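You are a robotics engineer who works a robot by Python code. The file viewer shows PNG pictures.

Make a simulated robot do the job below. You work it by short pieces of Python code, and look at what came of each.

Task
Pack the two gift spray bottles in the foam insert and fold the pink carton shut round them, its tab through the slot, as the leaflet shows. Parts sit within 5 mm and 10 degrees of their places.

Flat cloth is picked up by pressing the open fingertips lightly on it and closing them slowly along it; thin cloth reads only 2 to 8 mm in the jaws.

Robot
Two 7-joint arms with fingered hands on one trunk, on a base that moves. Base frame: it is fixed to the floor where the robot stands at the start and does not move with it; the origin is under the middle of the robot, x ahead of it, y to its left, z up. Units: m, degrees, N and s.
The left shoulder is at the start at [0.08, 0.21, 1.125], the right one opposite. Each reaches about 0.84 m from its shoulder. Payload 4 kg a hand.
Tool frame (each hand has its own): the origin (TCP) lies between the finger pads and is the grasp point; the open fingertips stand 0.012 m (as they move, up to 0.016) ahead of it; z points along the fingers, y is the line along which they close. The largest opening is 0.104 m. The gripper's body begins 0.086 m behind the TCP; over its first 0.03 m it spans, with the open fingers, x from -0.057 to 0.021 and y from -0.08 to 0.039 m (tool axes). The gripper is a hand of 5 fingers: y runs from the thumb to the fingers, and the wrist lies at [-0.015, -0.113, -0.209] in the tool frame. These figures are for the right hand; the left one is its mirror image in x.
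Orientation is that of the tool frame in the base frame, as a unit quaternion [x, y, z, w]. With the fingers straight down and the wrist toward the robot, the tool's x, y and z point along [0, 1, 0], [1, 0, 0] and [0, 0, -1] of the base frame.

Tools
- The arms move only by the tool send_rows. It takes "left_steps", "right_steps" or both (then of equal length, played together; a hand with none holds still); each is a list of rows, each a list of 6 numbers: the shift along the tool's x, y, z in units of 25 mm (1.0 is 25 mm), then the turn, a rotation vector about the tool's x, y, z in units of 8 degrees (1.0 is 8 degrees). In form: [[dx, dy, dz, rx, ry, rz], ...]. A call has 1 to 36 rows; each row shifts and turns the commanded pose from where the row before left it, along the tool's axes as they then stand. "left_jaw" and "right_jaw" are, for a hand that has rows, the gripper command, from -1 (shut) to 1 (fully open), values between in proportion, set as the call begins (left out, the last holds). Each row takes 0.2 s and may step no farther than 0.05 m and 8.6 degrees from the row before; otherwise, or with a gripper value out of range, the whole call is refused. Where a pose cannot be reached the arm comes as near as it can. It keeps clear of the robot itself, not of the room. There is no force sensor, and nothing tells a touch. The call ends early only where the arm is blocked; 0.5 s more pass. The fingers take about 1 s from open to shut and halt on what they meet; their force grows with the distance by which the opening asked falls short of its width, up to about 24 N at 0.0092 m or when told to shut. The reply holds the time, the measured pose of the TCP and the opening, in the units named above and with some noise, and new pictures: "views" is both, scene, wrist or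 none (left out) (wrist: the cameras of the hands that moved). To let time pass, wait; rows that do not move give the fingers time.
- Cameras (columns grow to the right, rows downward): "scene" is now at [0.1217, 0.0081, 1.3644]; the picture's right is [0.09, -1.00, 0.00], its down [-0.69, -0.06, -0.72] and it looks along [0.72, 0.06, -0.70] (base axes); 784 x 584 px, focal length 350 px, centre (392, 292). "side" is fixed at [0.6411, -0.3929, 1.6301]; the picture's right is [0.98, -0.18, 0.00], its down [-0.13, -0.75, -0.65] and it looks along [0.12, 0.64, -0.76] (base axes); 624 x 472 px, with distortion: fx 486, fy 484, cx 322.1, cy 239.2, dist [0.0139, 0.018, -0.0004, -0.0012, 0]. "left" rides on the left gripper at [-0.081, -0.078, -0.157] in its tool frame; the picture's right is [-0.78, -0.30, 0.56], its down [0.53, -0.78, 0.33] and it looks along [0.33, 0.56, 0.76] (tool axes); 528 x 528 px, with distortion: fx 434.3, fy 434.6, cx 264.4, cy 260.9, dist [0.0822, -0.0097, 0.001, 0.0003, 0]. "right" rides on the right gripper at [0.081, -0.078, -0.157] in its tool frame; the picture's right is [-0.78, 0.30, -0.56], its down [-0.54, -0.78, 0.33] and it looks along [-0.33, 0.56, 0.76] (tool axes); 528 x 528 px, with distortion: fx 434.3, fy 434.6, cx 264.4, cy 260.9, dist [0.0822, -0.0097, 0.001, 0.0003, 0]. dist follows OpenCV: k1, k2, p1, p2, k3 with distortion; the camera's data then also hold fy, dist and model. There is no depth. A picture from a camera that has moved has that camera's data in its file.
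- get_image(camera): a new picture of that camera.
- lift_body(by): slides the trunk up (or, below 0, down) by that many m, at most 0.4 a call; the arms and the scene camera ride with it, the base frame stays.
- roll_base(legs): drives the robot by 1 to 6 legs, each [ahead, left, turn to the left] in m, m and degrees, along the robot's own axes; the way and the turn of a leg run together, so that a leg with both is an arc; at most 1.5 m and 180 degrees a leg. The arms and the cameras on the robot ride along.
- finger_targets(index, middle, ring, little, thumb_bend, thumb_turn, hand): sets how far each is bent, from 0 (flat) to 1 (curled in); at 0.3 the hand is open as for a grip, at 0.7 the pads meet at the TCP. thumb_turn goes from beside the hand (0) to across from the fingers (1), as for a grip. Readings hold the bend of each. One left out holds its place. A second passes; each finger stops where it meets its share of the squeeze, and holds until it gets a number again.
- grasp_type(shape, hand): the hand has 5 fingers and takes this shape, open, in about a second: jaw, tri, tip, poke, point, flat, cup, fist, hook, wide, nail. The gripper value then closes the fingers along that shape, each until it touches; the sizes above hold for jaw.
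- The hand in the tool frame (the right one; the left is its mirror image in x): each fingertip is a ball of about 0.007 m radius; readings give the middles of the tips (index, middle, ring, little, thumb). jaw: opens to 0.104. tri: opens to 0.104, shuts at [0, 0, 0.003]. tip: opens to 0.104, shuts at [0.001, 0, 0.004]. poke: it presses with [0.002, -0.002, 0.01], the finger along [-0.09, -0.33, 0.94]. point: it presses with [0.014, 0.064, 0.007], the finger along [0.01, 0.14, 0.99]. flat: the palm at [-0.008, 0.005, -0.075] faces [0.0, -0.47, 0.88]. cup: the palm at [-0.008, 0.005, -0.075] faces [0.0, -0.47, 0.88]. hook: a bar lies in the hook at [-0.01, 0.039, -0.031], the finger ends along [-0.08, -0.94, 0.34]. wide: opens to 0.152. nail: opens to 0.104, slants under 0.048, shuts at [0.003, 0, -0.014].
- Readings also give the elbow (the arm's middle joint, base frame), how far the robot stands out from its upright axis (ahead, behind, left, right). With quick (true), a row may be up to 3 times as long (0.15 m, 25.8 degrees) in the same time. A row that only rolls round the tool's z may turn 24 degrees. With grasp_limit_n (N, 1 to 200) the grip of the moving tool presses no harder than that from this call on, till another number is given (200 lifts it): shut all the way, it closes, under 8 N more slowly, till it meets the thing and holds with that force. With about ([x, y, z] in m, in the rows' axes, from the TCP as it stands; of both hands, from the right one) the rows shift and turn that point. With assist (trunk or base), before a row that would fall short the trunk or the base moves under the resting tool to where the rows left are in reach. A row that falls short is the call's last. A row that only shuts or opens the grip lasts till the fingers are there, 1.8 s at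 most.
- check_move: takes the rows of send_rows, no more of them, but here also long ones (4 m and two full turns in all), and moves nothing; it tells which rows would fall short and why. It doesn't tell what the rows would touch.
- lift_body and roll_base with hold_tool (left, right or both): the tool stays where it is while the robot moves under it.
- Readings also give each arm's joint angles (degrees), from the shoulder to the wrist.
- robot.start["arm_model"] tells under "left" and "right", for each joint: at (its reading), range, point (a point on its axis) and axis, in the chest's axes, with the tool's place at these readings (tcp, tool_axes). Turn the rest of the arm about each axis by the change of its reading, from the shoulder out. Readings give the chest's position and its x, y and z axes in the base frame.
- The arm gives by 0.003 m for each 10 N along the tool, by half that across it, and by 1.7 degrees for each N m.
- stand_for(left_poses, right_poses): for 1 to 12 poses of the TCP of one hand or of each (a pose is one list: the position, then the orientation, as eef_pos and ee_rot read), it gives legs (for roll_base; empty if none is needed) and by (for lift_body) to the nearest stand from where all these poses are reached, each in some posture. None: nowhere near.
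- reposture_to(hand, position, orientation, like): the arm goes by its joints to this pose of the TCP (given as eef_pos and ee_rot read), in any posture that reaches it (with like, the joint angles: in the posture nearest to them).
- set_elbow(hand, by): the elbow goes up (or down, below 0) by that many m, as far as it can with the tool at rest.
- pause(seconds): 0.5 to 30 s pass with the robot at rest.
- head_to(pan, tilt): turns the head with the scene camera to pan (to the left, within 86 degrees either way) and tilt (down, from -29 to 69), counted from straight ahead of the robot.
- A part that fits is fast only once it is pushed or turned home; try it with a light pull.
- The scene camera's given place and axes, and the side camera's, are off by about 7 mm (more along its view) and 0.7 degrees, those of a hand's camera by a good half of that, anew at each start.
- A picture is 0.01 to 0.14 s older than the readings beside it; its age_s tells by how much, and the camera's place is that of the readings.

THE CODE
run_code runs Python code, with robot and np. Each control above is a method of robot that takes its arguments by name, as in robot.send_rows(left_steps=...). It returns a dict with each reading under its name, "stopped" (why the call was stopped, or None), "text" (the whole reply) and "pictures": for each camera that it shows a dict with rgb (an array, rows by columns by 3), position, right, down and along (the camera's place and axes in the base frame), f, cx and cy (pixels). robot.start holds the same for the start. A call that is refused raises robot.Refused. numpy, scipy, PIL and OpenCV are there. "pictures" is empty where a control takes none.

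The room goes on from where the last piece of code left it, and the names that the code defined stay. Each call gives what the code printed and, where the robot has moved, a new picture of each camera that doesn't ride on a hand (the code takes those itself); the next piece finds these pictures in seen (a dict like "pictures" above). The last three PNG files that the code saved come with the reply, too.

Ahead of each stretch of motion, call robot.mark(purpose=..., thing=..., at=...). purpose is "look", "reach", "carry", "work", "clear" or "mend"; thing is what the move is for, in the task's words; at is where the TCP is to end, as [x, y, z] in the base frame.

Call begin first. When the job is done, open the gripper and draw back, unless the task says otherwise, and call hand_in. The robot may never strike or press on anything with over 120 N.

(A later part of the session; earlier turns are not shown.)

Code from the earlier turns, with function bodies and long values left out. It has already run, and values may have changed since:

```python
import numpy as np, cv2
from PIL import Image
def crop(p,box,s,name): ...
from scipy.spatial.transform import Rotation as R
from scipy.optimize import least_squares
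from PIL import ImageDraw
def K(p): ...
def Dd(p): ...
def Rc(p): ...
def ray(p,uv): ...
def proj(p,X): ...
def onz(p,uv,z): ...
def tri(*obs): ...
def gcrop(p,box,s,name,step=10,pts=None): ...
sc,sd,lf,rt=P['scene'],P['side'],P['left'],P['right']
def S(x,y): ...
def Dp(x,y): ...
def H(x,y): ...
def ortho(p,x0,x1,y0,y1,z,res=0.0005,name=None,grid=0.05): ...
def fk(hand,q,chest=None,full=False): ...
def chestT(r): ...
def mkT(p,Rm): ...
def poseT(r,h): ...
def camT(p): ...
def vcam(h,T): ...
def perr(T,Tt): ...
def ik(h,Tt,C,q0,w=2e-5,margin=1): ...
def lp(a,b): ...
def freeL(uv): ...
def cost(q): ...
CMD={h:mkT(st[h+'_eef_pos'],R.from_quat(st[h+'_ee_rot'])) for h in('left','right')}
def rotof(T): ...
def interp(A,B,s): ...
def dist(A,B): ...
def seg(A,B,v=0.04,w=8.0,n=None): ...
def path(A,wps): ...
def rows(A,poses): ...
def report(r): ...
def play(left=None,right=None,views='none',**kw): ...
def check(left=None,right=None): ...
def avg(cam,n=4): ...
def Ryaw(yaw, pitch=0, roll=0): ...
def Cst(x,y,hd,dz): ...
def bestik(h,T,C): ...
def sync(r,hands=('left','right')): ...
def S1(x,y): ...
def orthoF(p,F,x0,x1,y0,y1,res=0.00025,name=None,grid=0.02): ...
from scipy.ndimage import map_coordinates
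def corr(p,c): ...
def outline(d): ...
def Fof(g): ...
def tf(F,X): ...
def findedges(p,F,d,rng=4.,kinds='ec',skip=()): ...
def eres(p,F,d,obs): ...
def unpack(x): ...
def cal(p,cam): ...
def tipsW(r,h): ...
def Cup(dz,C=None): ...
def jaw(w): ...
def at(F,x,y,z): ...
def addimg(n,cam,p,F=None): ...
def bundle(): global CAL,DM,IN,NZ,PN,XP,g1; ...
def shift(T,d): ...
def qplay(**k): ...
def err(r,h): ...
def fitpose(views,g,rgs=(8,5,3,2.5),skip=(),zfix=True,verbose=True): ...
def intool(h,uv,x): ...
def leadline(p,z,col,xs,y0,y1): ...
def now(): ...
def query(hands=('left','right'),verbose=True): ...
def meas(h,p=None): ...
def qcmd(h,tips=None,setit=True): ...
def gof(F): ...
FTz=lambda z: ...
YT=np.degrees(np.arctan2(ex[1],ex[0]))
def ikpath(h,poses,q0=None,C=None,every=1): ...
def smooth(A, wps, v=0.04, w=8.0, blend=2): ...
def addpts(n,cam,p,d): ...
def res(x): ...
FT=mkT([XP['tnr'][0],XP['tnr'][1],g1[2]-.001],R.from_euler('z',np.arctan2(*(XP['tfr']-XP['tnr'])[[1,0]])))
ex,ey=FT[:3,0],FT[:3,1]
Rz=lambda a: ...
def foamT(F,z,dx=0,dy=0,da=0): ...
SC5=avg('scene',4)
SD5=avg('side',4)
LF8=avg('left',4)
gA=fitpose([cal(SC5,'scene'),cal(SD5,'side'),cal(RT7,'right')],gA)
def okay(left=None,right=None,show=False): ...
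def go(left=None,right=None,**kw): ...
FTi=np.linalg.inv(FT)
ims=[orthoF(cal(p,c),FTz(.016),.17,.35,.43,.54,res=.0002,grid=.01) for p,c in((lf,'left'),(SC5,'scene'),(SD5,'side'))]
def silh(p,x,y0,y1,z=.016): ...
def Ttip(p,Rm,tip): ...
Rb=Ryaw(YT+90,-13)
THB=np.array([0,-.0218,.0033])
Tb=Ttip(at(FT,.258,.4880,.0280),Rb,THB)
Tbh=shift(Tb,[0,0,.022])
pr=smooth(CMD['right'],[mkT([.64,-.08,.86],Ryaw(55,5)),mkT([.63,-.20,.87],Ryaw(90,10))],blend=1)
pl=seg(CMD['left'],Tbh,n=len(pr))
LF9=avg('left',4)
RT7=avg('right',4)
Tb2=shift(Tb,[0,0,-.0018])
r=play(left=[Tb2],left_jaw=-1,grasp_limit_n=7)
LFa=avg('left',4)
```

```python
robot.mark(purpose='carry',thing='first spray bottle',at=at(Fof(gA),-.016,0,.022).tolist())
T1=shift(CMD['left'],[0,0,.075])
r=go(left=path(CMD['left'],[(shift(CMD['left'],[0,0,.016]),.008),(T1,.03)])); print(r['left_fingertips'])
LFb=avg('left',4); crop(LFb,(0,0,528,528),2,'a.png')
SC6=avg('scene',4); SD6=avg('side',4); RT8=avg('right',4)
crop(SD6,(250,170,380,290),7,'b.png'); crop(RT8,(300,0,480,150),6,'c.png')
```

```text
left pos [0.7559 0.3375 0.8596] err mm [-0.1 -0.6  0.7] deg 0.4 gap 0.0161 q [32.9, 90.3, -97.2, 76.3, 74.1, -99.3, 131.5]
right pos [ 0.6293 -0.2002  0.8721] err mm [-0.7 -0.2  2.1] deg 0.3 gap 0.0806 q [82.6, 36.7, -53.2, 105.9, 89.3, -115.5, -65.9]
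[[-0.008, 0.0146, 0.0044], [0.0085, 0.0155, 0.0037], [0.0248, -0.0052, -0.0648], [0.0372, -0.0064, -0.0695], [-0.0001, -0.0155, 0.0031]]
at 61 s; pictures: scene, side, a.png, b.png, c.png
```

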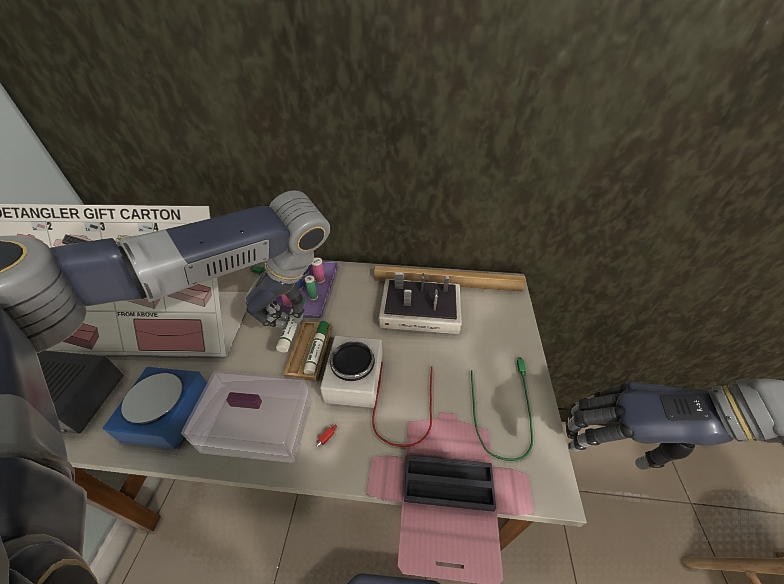

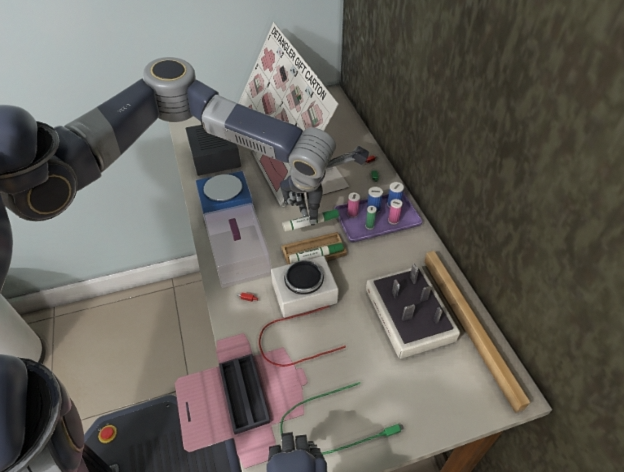

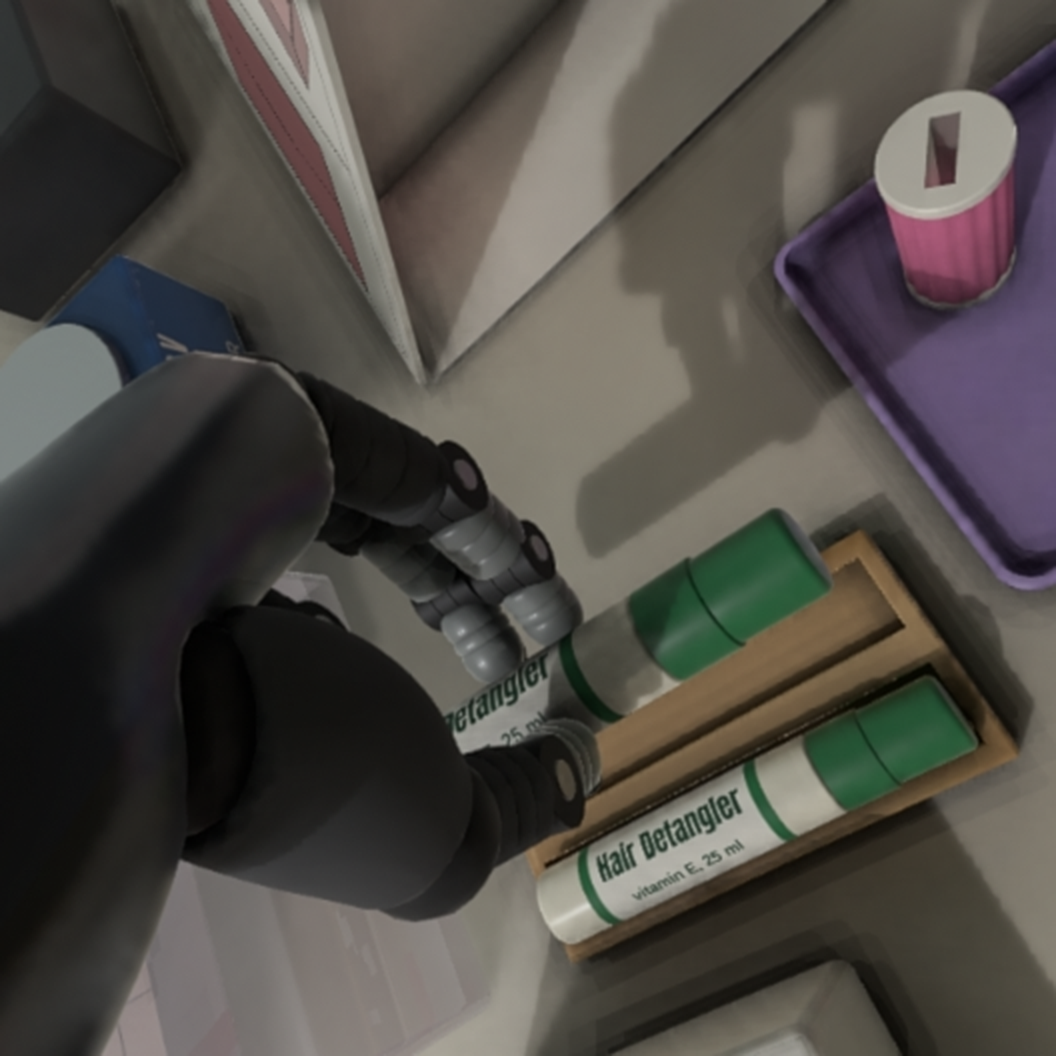

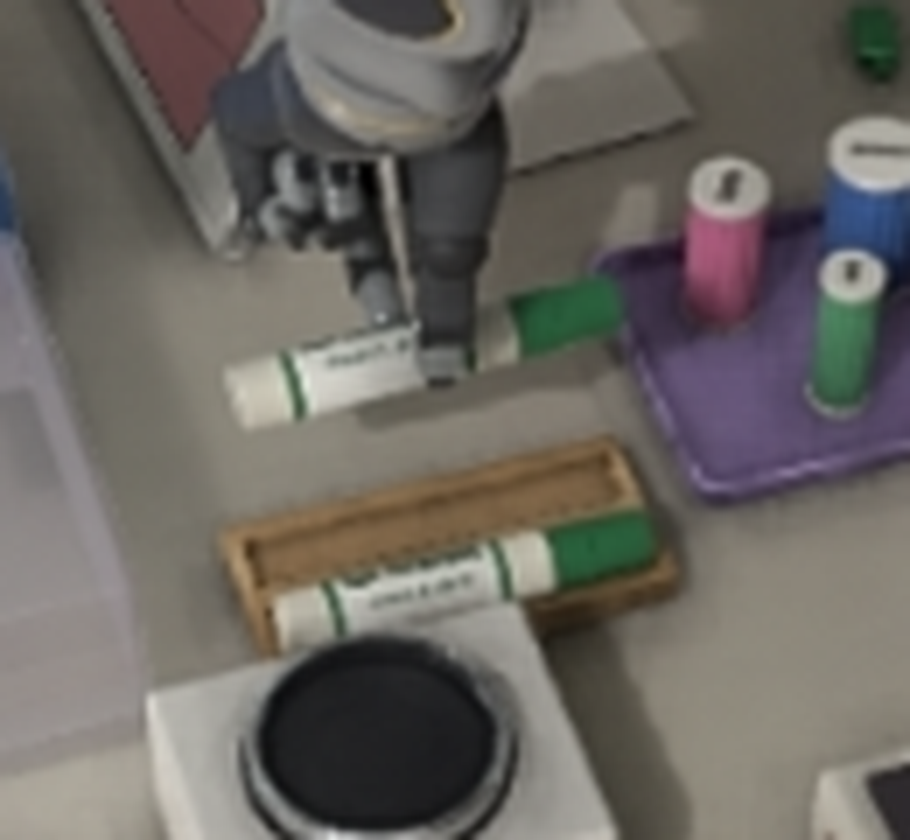

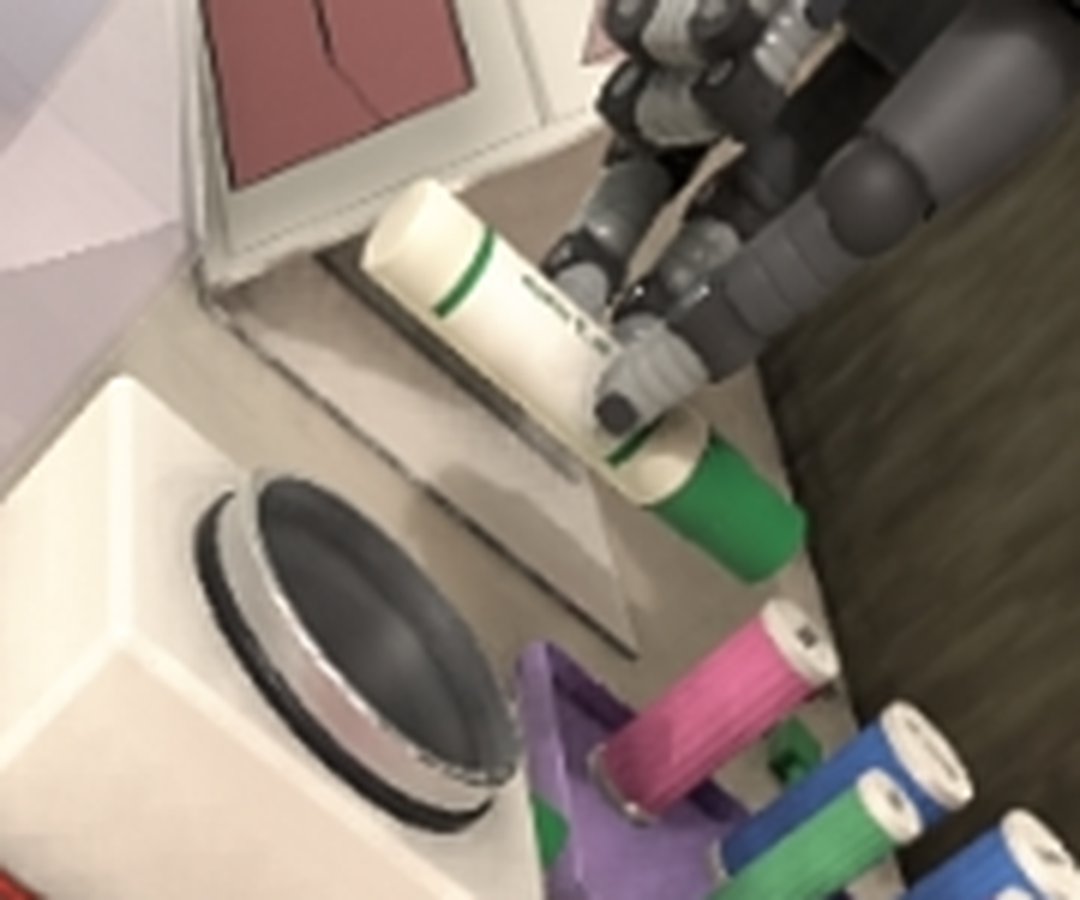

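```python
FA=Fof(gA)
Brel=np.linalg.inv(meas('left',LFa))@FT@mkT([.2588,.5097,.0162],R.identity()); print(Brel[:3,3])
def botT(F,x,y,z,da=0): return F@mkT([x,y,z],Rz(-90+da))@np.linalg.inv(Brel)
Th=botT(FA,-.016,0,.0155+.016)
pl=smooth(CMD['left'],[mkT(at(FT,.21,.38,.12),Ryaw(62,-13)),(shift(Th,[0,0,.045]),.035),(Th,.015)],blend=1)
assert okay(left=pl+[shift(Th,[0,0,-.016])])
r=play(left=pl); print(r['left_fingertips'])
LFc=avg('left',4); RT8=avg('right',4); crop(LFc,(0,0,528,528),2,'a.png'); crop(RT8,(60,20,300,280),4,'b.png')
gL=fitpose([cal(LFc,'left')],gA); gR=fitpose([cal(RT8,'right')],gA)
```

```text
[0.0014 0.0008 0.0122]
left pos [ 0.5577 -0.0018  0.8036] err mm [-1.6  0.4 -0.4] deg 0.3 gap 0.0134 q [-5.8, 84.4, -106.5, 109.3, 57.2, -87.6, 119.2]
right pos [ 0.6288 -0.2027  0.8706] err mm [-1.2 -2.7  0.6] deg 0.3 gap 0.0806 q [83.0, 36.7, -53.8, 105.8, 89.2, -115.1, -66.2]
[[-0.009, 0.0153, 0.0035], [0.0084, 0.014, 0.0038], [0.0253, -0.0059, -0.0625], [0.0361, -0.0066, -0.0677], [-0.0018, -0.0153, 0.0025]]
pose [0.5735 0.0009 0.7604] 7.96 table [0.0311 0.2009] [(112, np.float64(0.26))]
pose [ 0.5715 -0.0006  0.7604] 7.75 table [0.0289 0.1997] [(200, np.float64(0.28))]
at 65 s; pictures: scene, side, a.png, b.png
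```

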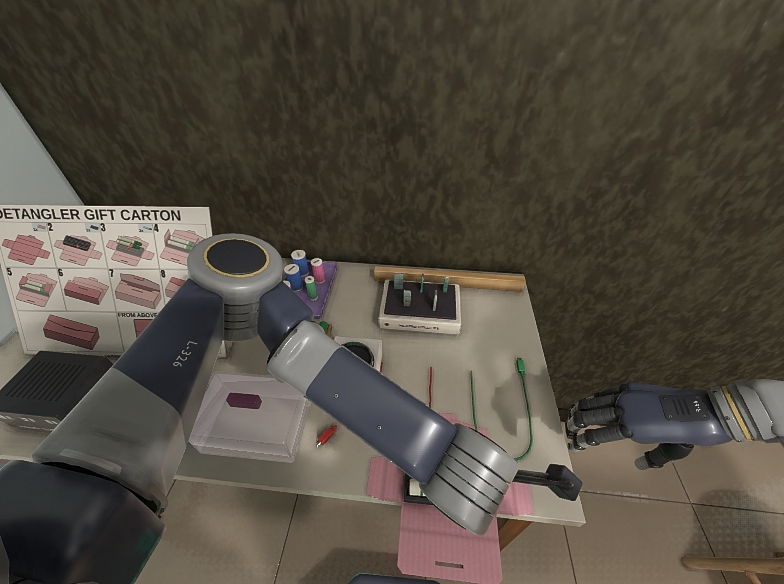

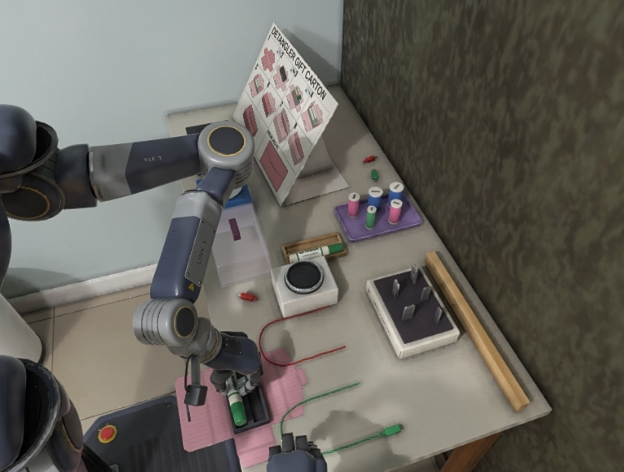

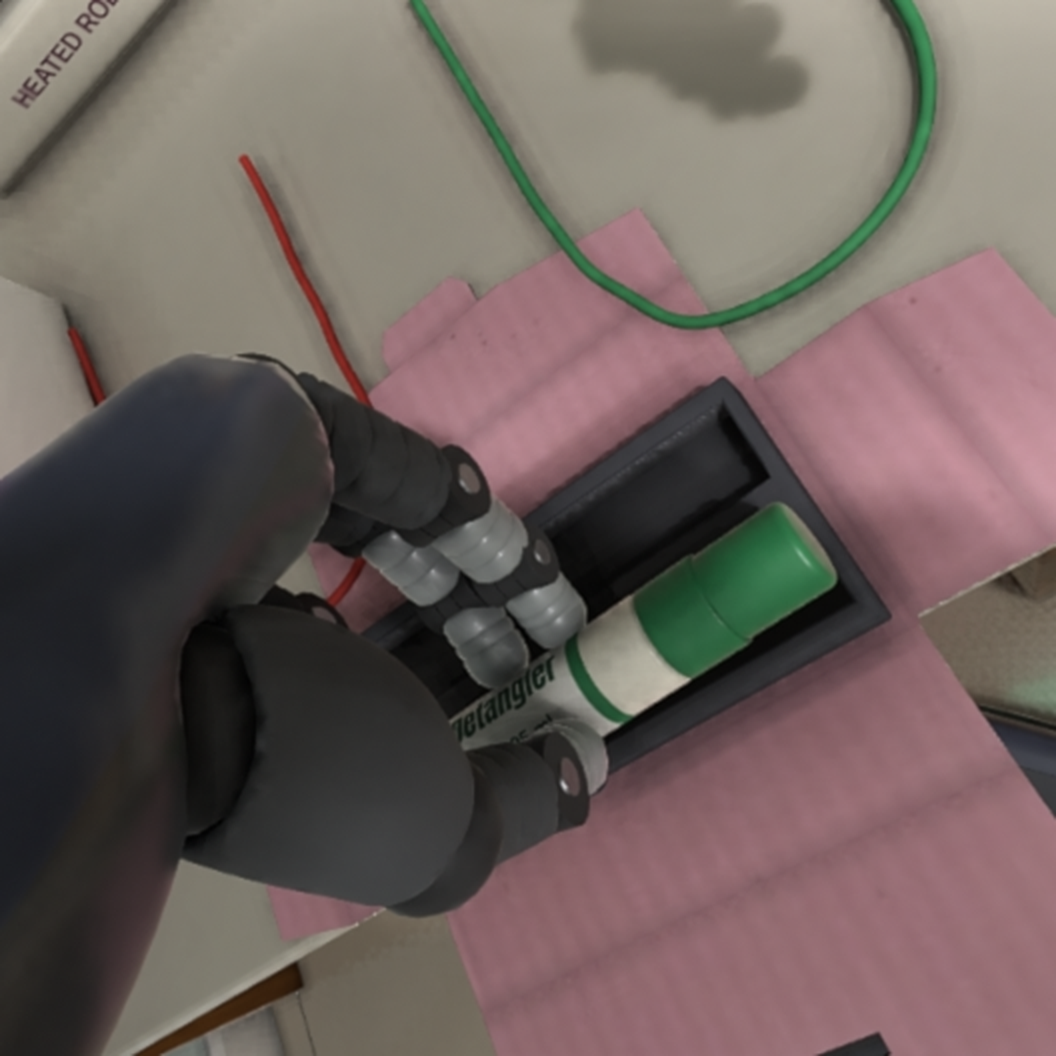

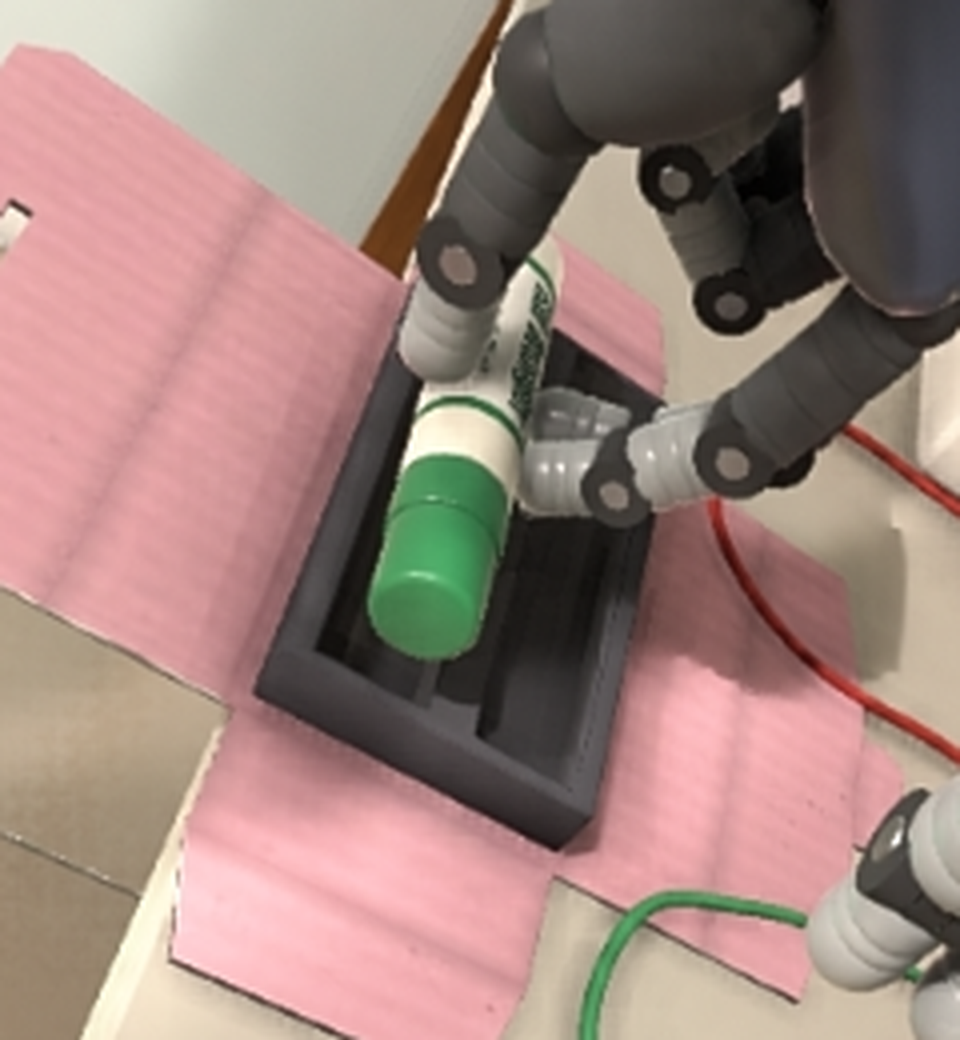

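```python
def inF(p,F):
    q=dict(p); Fi=np.linalg.inv(F); q['position']=(Fi@np.r_[p['position'],1])[:3]
    for k in('right','down','along'): q[k]=Fi[:3,:3]@p[k]
    return q
cL=inF(cal(LFc,'left'),Fof(gL)); cR=inF(cal(RT8,'right'),Fof(gR)); print(cL['position'],cR['position'])
def draw(p,box,s,name,polys,step=0):
    im=Image.fromarray(p['rgb']).crop(box); im=im.resize((int(im.width*s),int(im.height*s)),Image.BICUBIC); d=ImageDraw.Draw(im)
    for X,col in polys:
        uv=(proj(p,X)+.5-np.array(box[:2]))*s; d.line([tuple(x) for x in uv],fill=col)
    if name: im.save(name)
    return im
def foamwire(x=0,y=0,a=0,h=.0147):
    F=mkT([x,y,0],Rz(a)); rect=lambda x0,x1,y0,y1,z:tf(F,np.array([[x0,y0,z],[x1,y0,z],[x1,y1,z],[x0,y1,z],[x0,y0,z]]))
    return [(rect(-.032,.032,-.068,.068,h),(255,255,0)),(rect(-.032,.032,-.068,.068,0),(255,255,0)),(rect(-.0272,-.005,-.064,.064,h),(0,255,255)),(rect(.005,.0272,-.064,.064,h),(0,255,255))]
def botwire(B):
    t=np.linspace(0,2*np.pi,40); out=[]
    for s,rad in((.0632,.0102),(.042,.011),(.0275,.011),(.0115,.011),(-.0465,.011),(-.0632,.011)):
        out.append((tf(B,np.c_[np.full(40,s),rad*np.cos(t),rad*np.sin(t)]),(255,0,255)))
    return out
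B=np.linalg.inv(Fof(gL))@meas('left',LFc)@Brel; print(B)
draw(cL,(220,170,460,400),5,'a.png',foamwire()+botwire(B)); draw(cR,(100,60,260,250),6,'b.png',foamwire()+botwire(B))
Ba=meas('left',LFa)@Brel
draw(cal(LFa,'left'),(180,220,500,528),3.5,'c.png',botwire(Ba)+botwire(shift(Ba,-ey*.0372)))
```

```text
[-0.0527 -0.0811  0.2101] [-0.0651 -0.2991  0.2476]
[[ 0.0004  1.      0.0033 -0.0163]
 [-1.      0.0003  0.0055 -0.0006]
 [ 0.0055 -0.0033  1.      0.0318]
 [ 0.      0.      0.      1.    ]]
at 65 s; pictures: a.png, b.png, c.png
```

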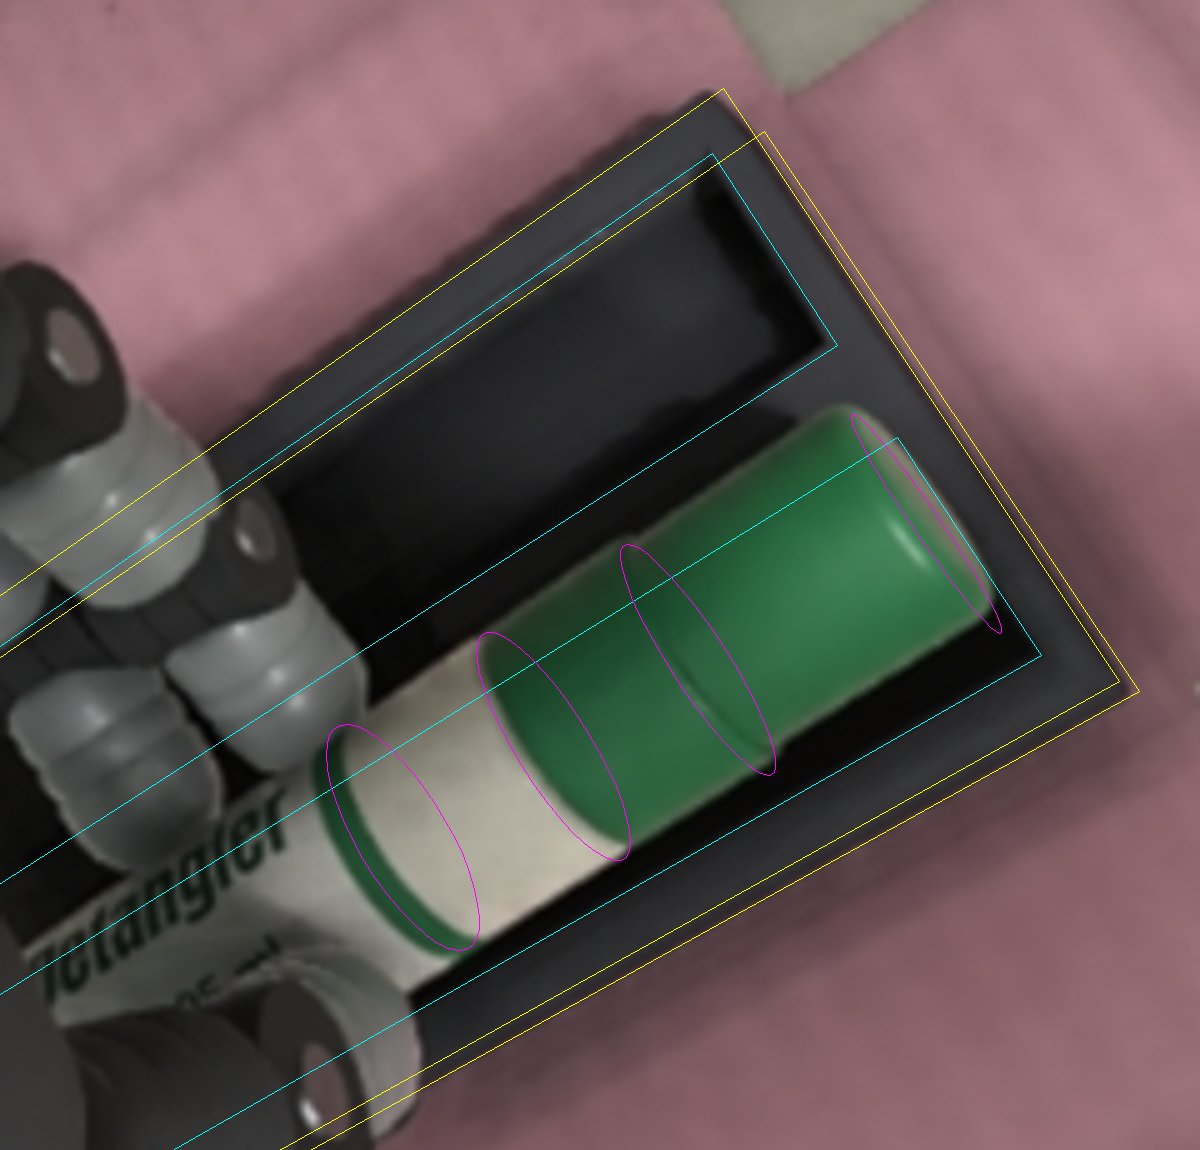

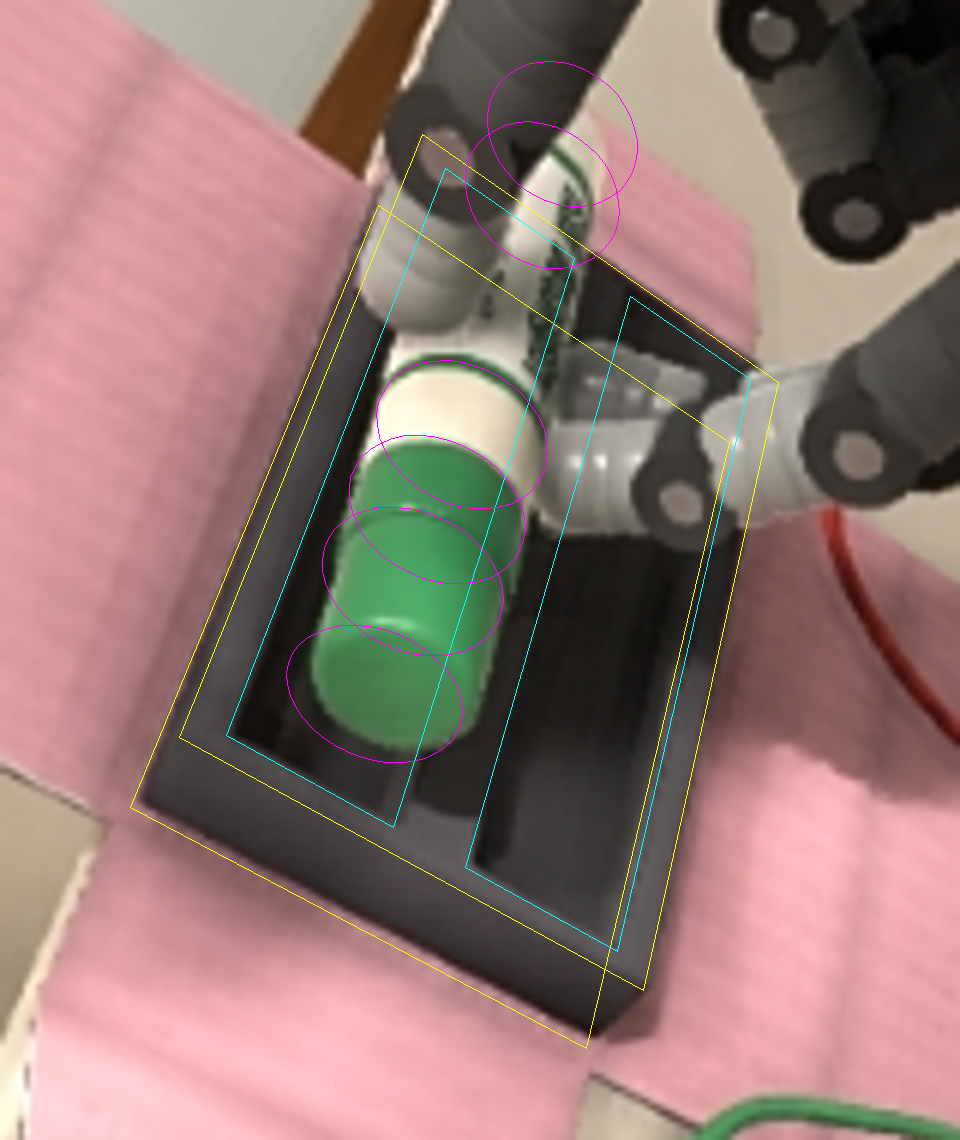

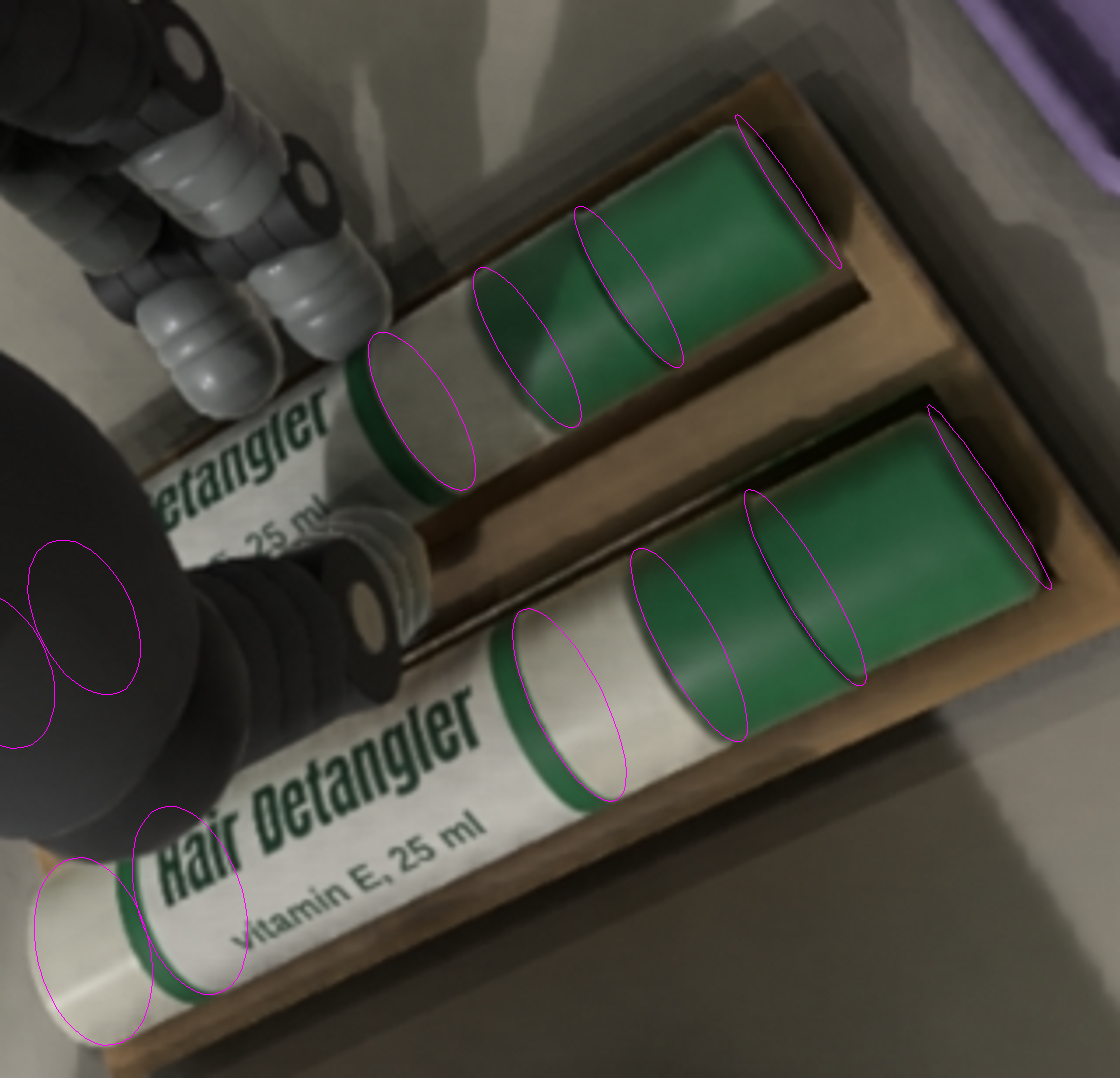

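```python
def botfit(B0,sil,ring,cen=()):
    def mk(x): return shift(B0,x[:3])@mkT([0,0,0],R.from_rotvec([0,x[3],x[4]]))
    def f(x):
        Bi=np.linalg.inv(mk(x)); out=[]
        for p,uv,rad in sil:
            o,d=ray(p,uv); o=tf(Bi,o)[0]; d=Bi[:3,:3]@d; out.append(abs(o[1]*d[2]-o[2]*d[1])/np.hypot(d[1],d[2])-rad)
        for p,uv,s in ring:
            o,d=ray(p,uv); o=tf(Bi,o)[0]; d=Bi[:3,:3]@d; a=d[1]**2+d[2]**2;b=o[1]*d[1]+o[2]*d[2];c=o[1]**2+o[2]**2-.011**2
            t=(-b-np.sqrt(max(b*b-a*c,0)))/a; out.append((o[0]+t*d[0]-s)*np.sqrt(a))
        for p,uv,s in cen:
            o,d=ray(p,uv); out+=list(np.cross(tf(mk(x),np.array([s,0,0]))[0]-o,d))
        return np.r_[np.array(out)*1000,x[:3]*50,x[3:]*2]
    s=least_squares(f,np.zeros(5),x_scale=[.001]*3+[.01]*2); Bn=mk(s.x)
    print('centre',Bn[:3,3],'cap',tf(Bn,np.array([.0632,0,0]))[0],'foot',tf(Bn,np.array([-.0632,0,0]))[0],'res',s.fun[:-5].round(1)); return Bn
a5=lambda x,y:(220+x/5-.5,170+y/5-.5); b6=lambda x,y:(100+x/6-.5,60+y/6-.5)
Bn=botfit(B,[(cL,a5(635,536),.011),(cL,a5(440,662),.011),(cL,a5(778,757),.011),(cL,a5(620,850),.011),(cL,a5(450,968),.011),(cL,a5(40,940),.011),(cR,b6(592,205),.011),(cR,b6(362,455),.011),(cR,b6(519,570),.011),(cR,b6(573,310),.011)],
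 [(cL,a5(520,752),.0270),(cL,a5(375,855),.0115),(cR,b6(437,441),.0270),(cR,b6(455,362),.0115),(cR,b6(570,168),-.0465)],[(cR,b6(396,686),.0632)])
draw(cL,(220,170,460,400),5,'a.png',foamwire(.0005,.0007)+botwire(Bn)); draw(cR,(100,60,260,250),6,'b.png',foamwire(.0005,.0007)+botwire(Bn))
```

```text
centre [-0.0172 -0.0025  0.0313] cap [-0.0151 -0.0655  0.0359] foot [-0.0193  0.0605  0.0268] res [-0.9 -0.1 -0.2 -0.7 -0.   0.4 -0.5 -0.3 -0.2 -0.1  0.2  0.   0.8 -0.3 -0.2  0.6  0.1  0.2]
at 65 s; pictures: a.png, b.png
```

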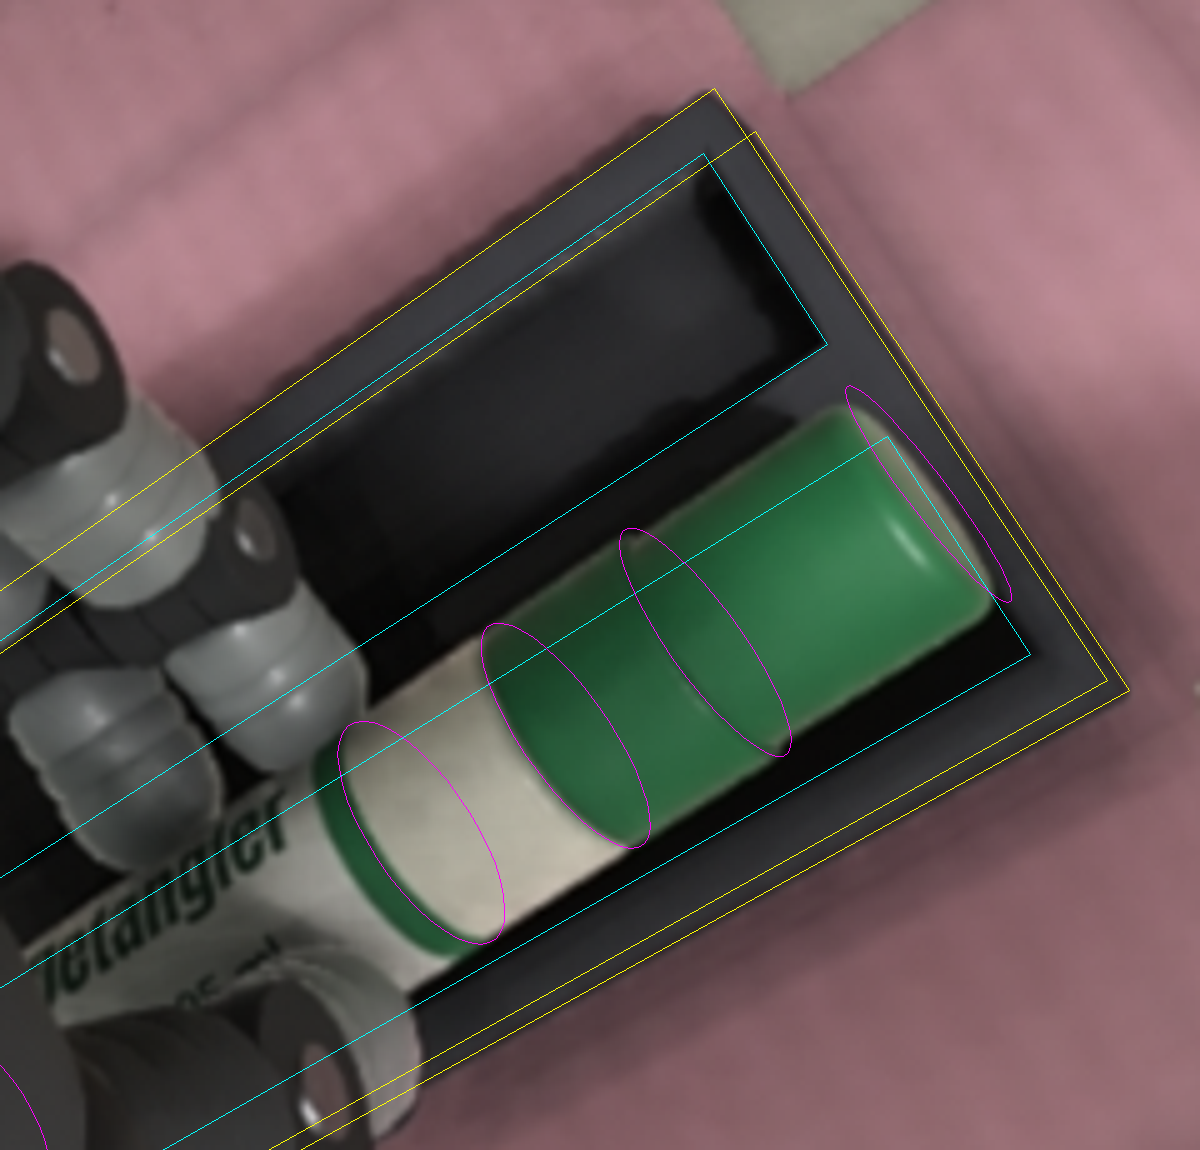

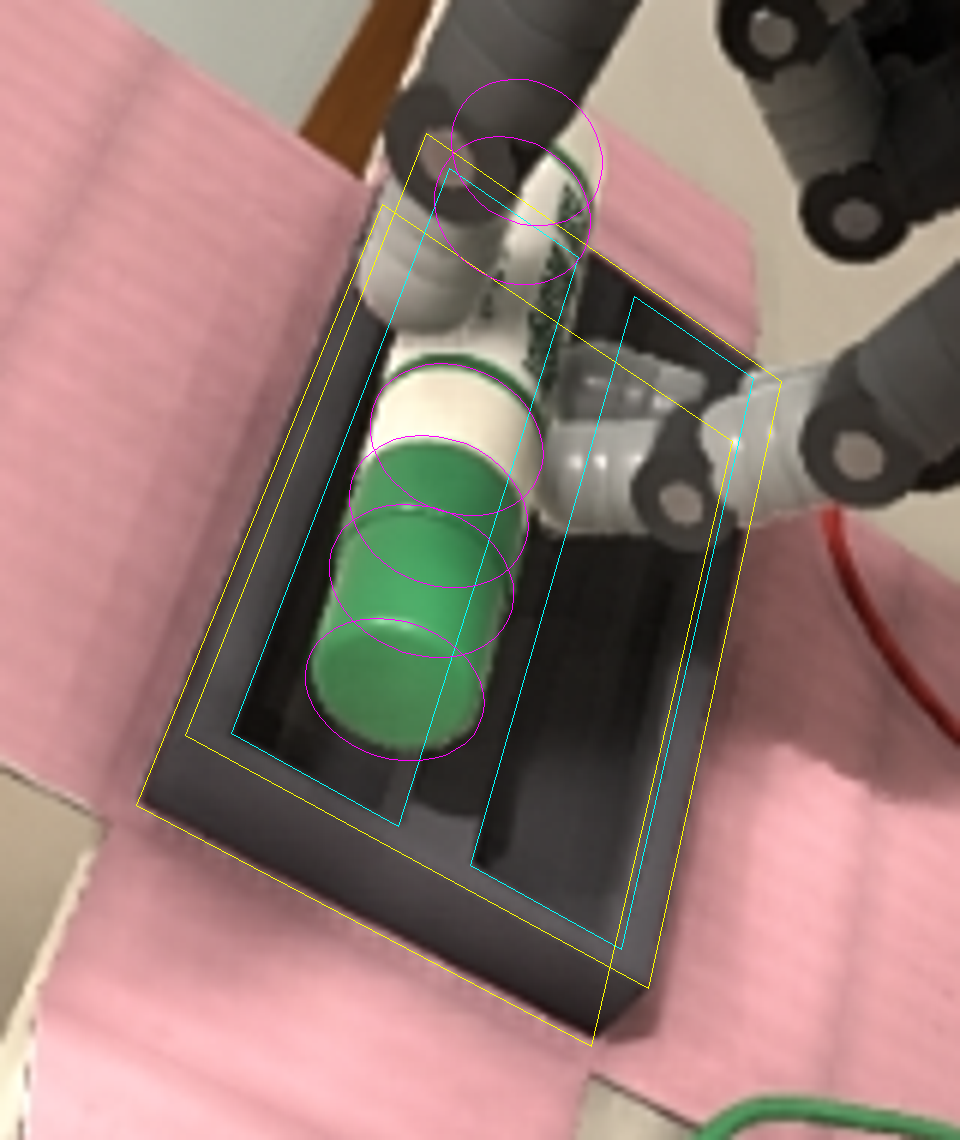

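```python
FL=Fof(gL); Bn2=shift(Bn,[0,.0006,0])
Brel=np.linalg.inv(meas('left',LFc))@FL@Bn2
off=(meas('left',LFc)-CMD['left'])[:3,3]; print(off)
def botT(F,x,y,z,tilt=0):
    ax=np.array([0,-np.cos(np.radians(tilt)),np.sin(np.radians(tilt))]); cur=Bn2[:3,0]
    v=np.cross(cur,ax); Rr=R.from_rotvec(v/np.linalg.norm(v)*np.arcsin(np.linalg.norm(v))).as_matrix()
    return F@mkT([x,y,z],Rr@Bn2[:3,:3])@np.linalg.inv(Brel)
Ta=shift(botT(FL,-.0157,.0003,.028,.8),-off*.5); Tb_=shift(botT(FL,-.0157,.0003,.0190,.5),-off*.5)
r=go(left=seg(CMD['left'],Ta,n=2)+seg(Ta,Tb_,n=3)); print(r['left_fingertips'],tf(np.linalg.inv(FL),tipsW(r,'left'))[[0,1,4]])
LFd=avg('left',4); RT9=avg('right',4); gL=fitpose([cal(LFd,'left')],gL); gR=fitpose([cal(RT9,'right')],gR)
cL=inF(cal(LFd,'left'),Fof(gL)); cR=inF(cal(RT9,'right'),Fof(gR)); B=np.linalg.inv(Fof(gL))@meas('left',LFd)@Brel; print(B[:3,3])
draw(cL,(220,170,460,400),5,'a.png',foamwire(.0004,.0003)[2:]+botwire(B)[:3]); draw(cR,(100,60,260,250),6,'b.png',foamwire(.0004,.0003)[2:]+botwire(B))
SD6=avg('side',4); crop(SD6,(190,330,310,460),8,'c.png')
```

```text
[ 0.0003 -0.0009  0.0003]
left pos [ 0.5608 -0.002   0.7981] err mm [ 0.1 -0.9  6.3] deg 0.3 gap 0.0002 q [-7.9, 85.3, -108.1, 106.6, 59.0, -87.1, 116.1]
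right pos [ 0.6284 -0.2027  0.8706] err mm [-1.6 -2.7  0.6] deg 0.2 gap 0.0806 q [83.0, 36.5, -53.9, 105.7, 89.0, -115.1, -66.4]
[[-0.0079, 0.0064, 0.0033], [0.0083, 0.0067, 0.0041], [0.0249, -0.0075, -0.0587], [0.0359, -0.0083, -0.0648], [0.0016, -0.0095, 0.0032]] [[-0.0078 -0.0089  0.0327]
 [-0.0071  0.0073  0.0326]
 [-0.0229  0.0009  0.0368]]
pose [0.5729 0.0008 0.7604] 7.9 table [0.0305 0.2009] [(113, np.float64(0.28))]
pose [ 0.5715 -0.0008  0.7604] 7.79 table [0.0289 0.1995] [(200, np.float64(0.3))]
[-0.0139 -0.0008  0.0256]
at 66 s; pictures: scene, side, a.png, b.png, c.png
```

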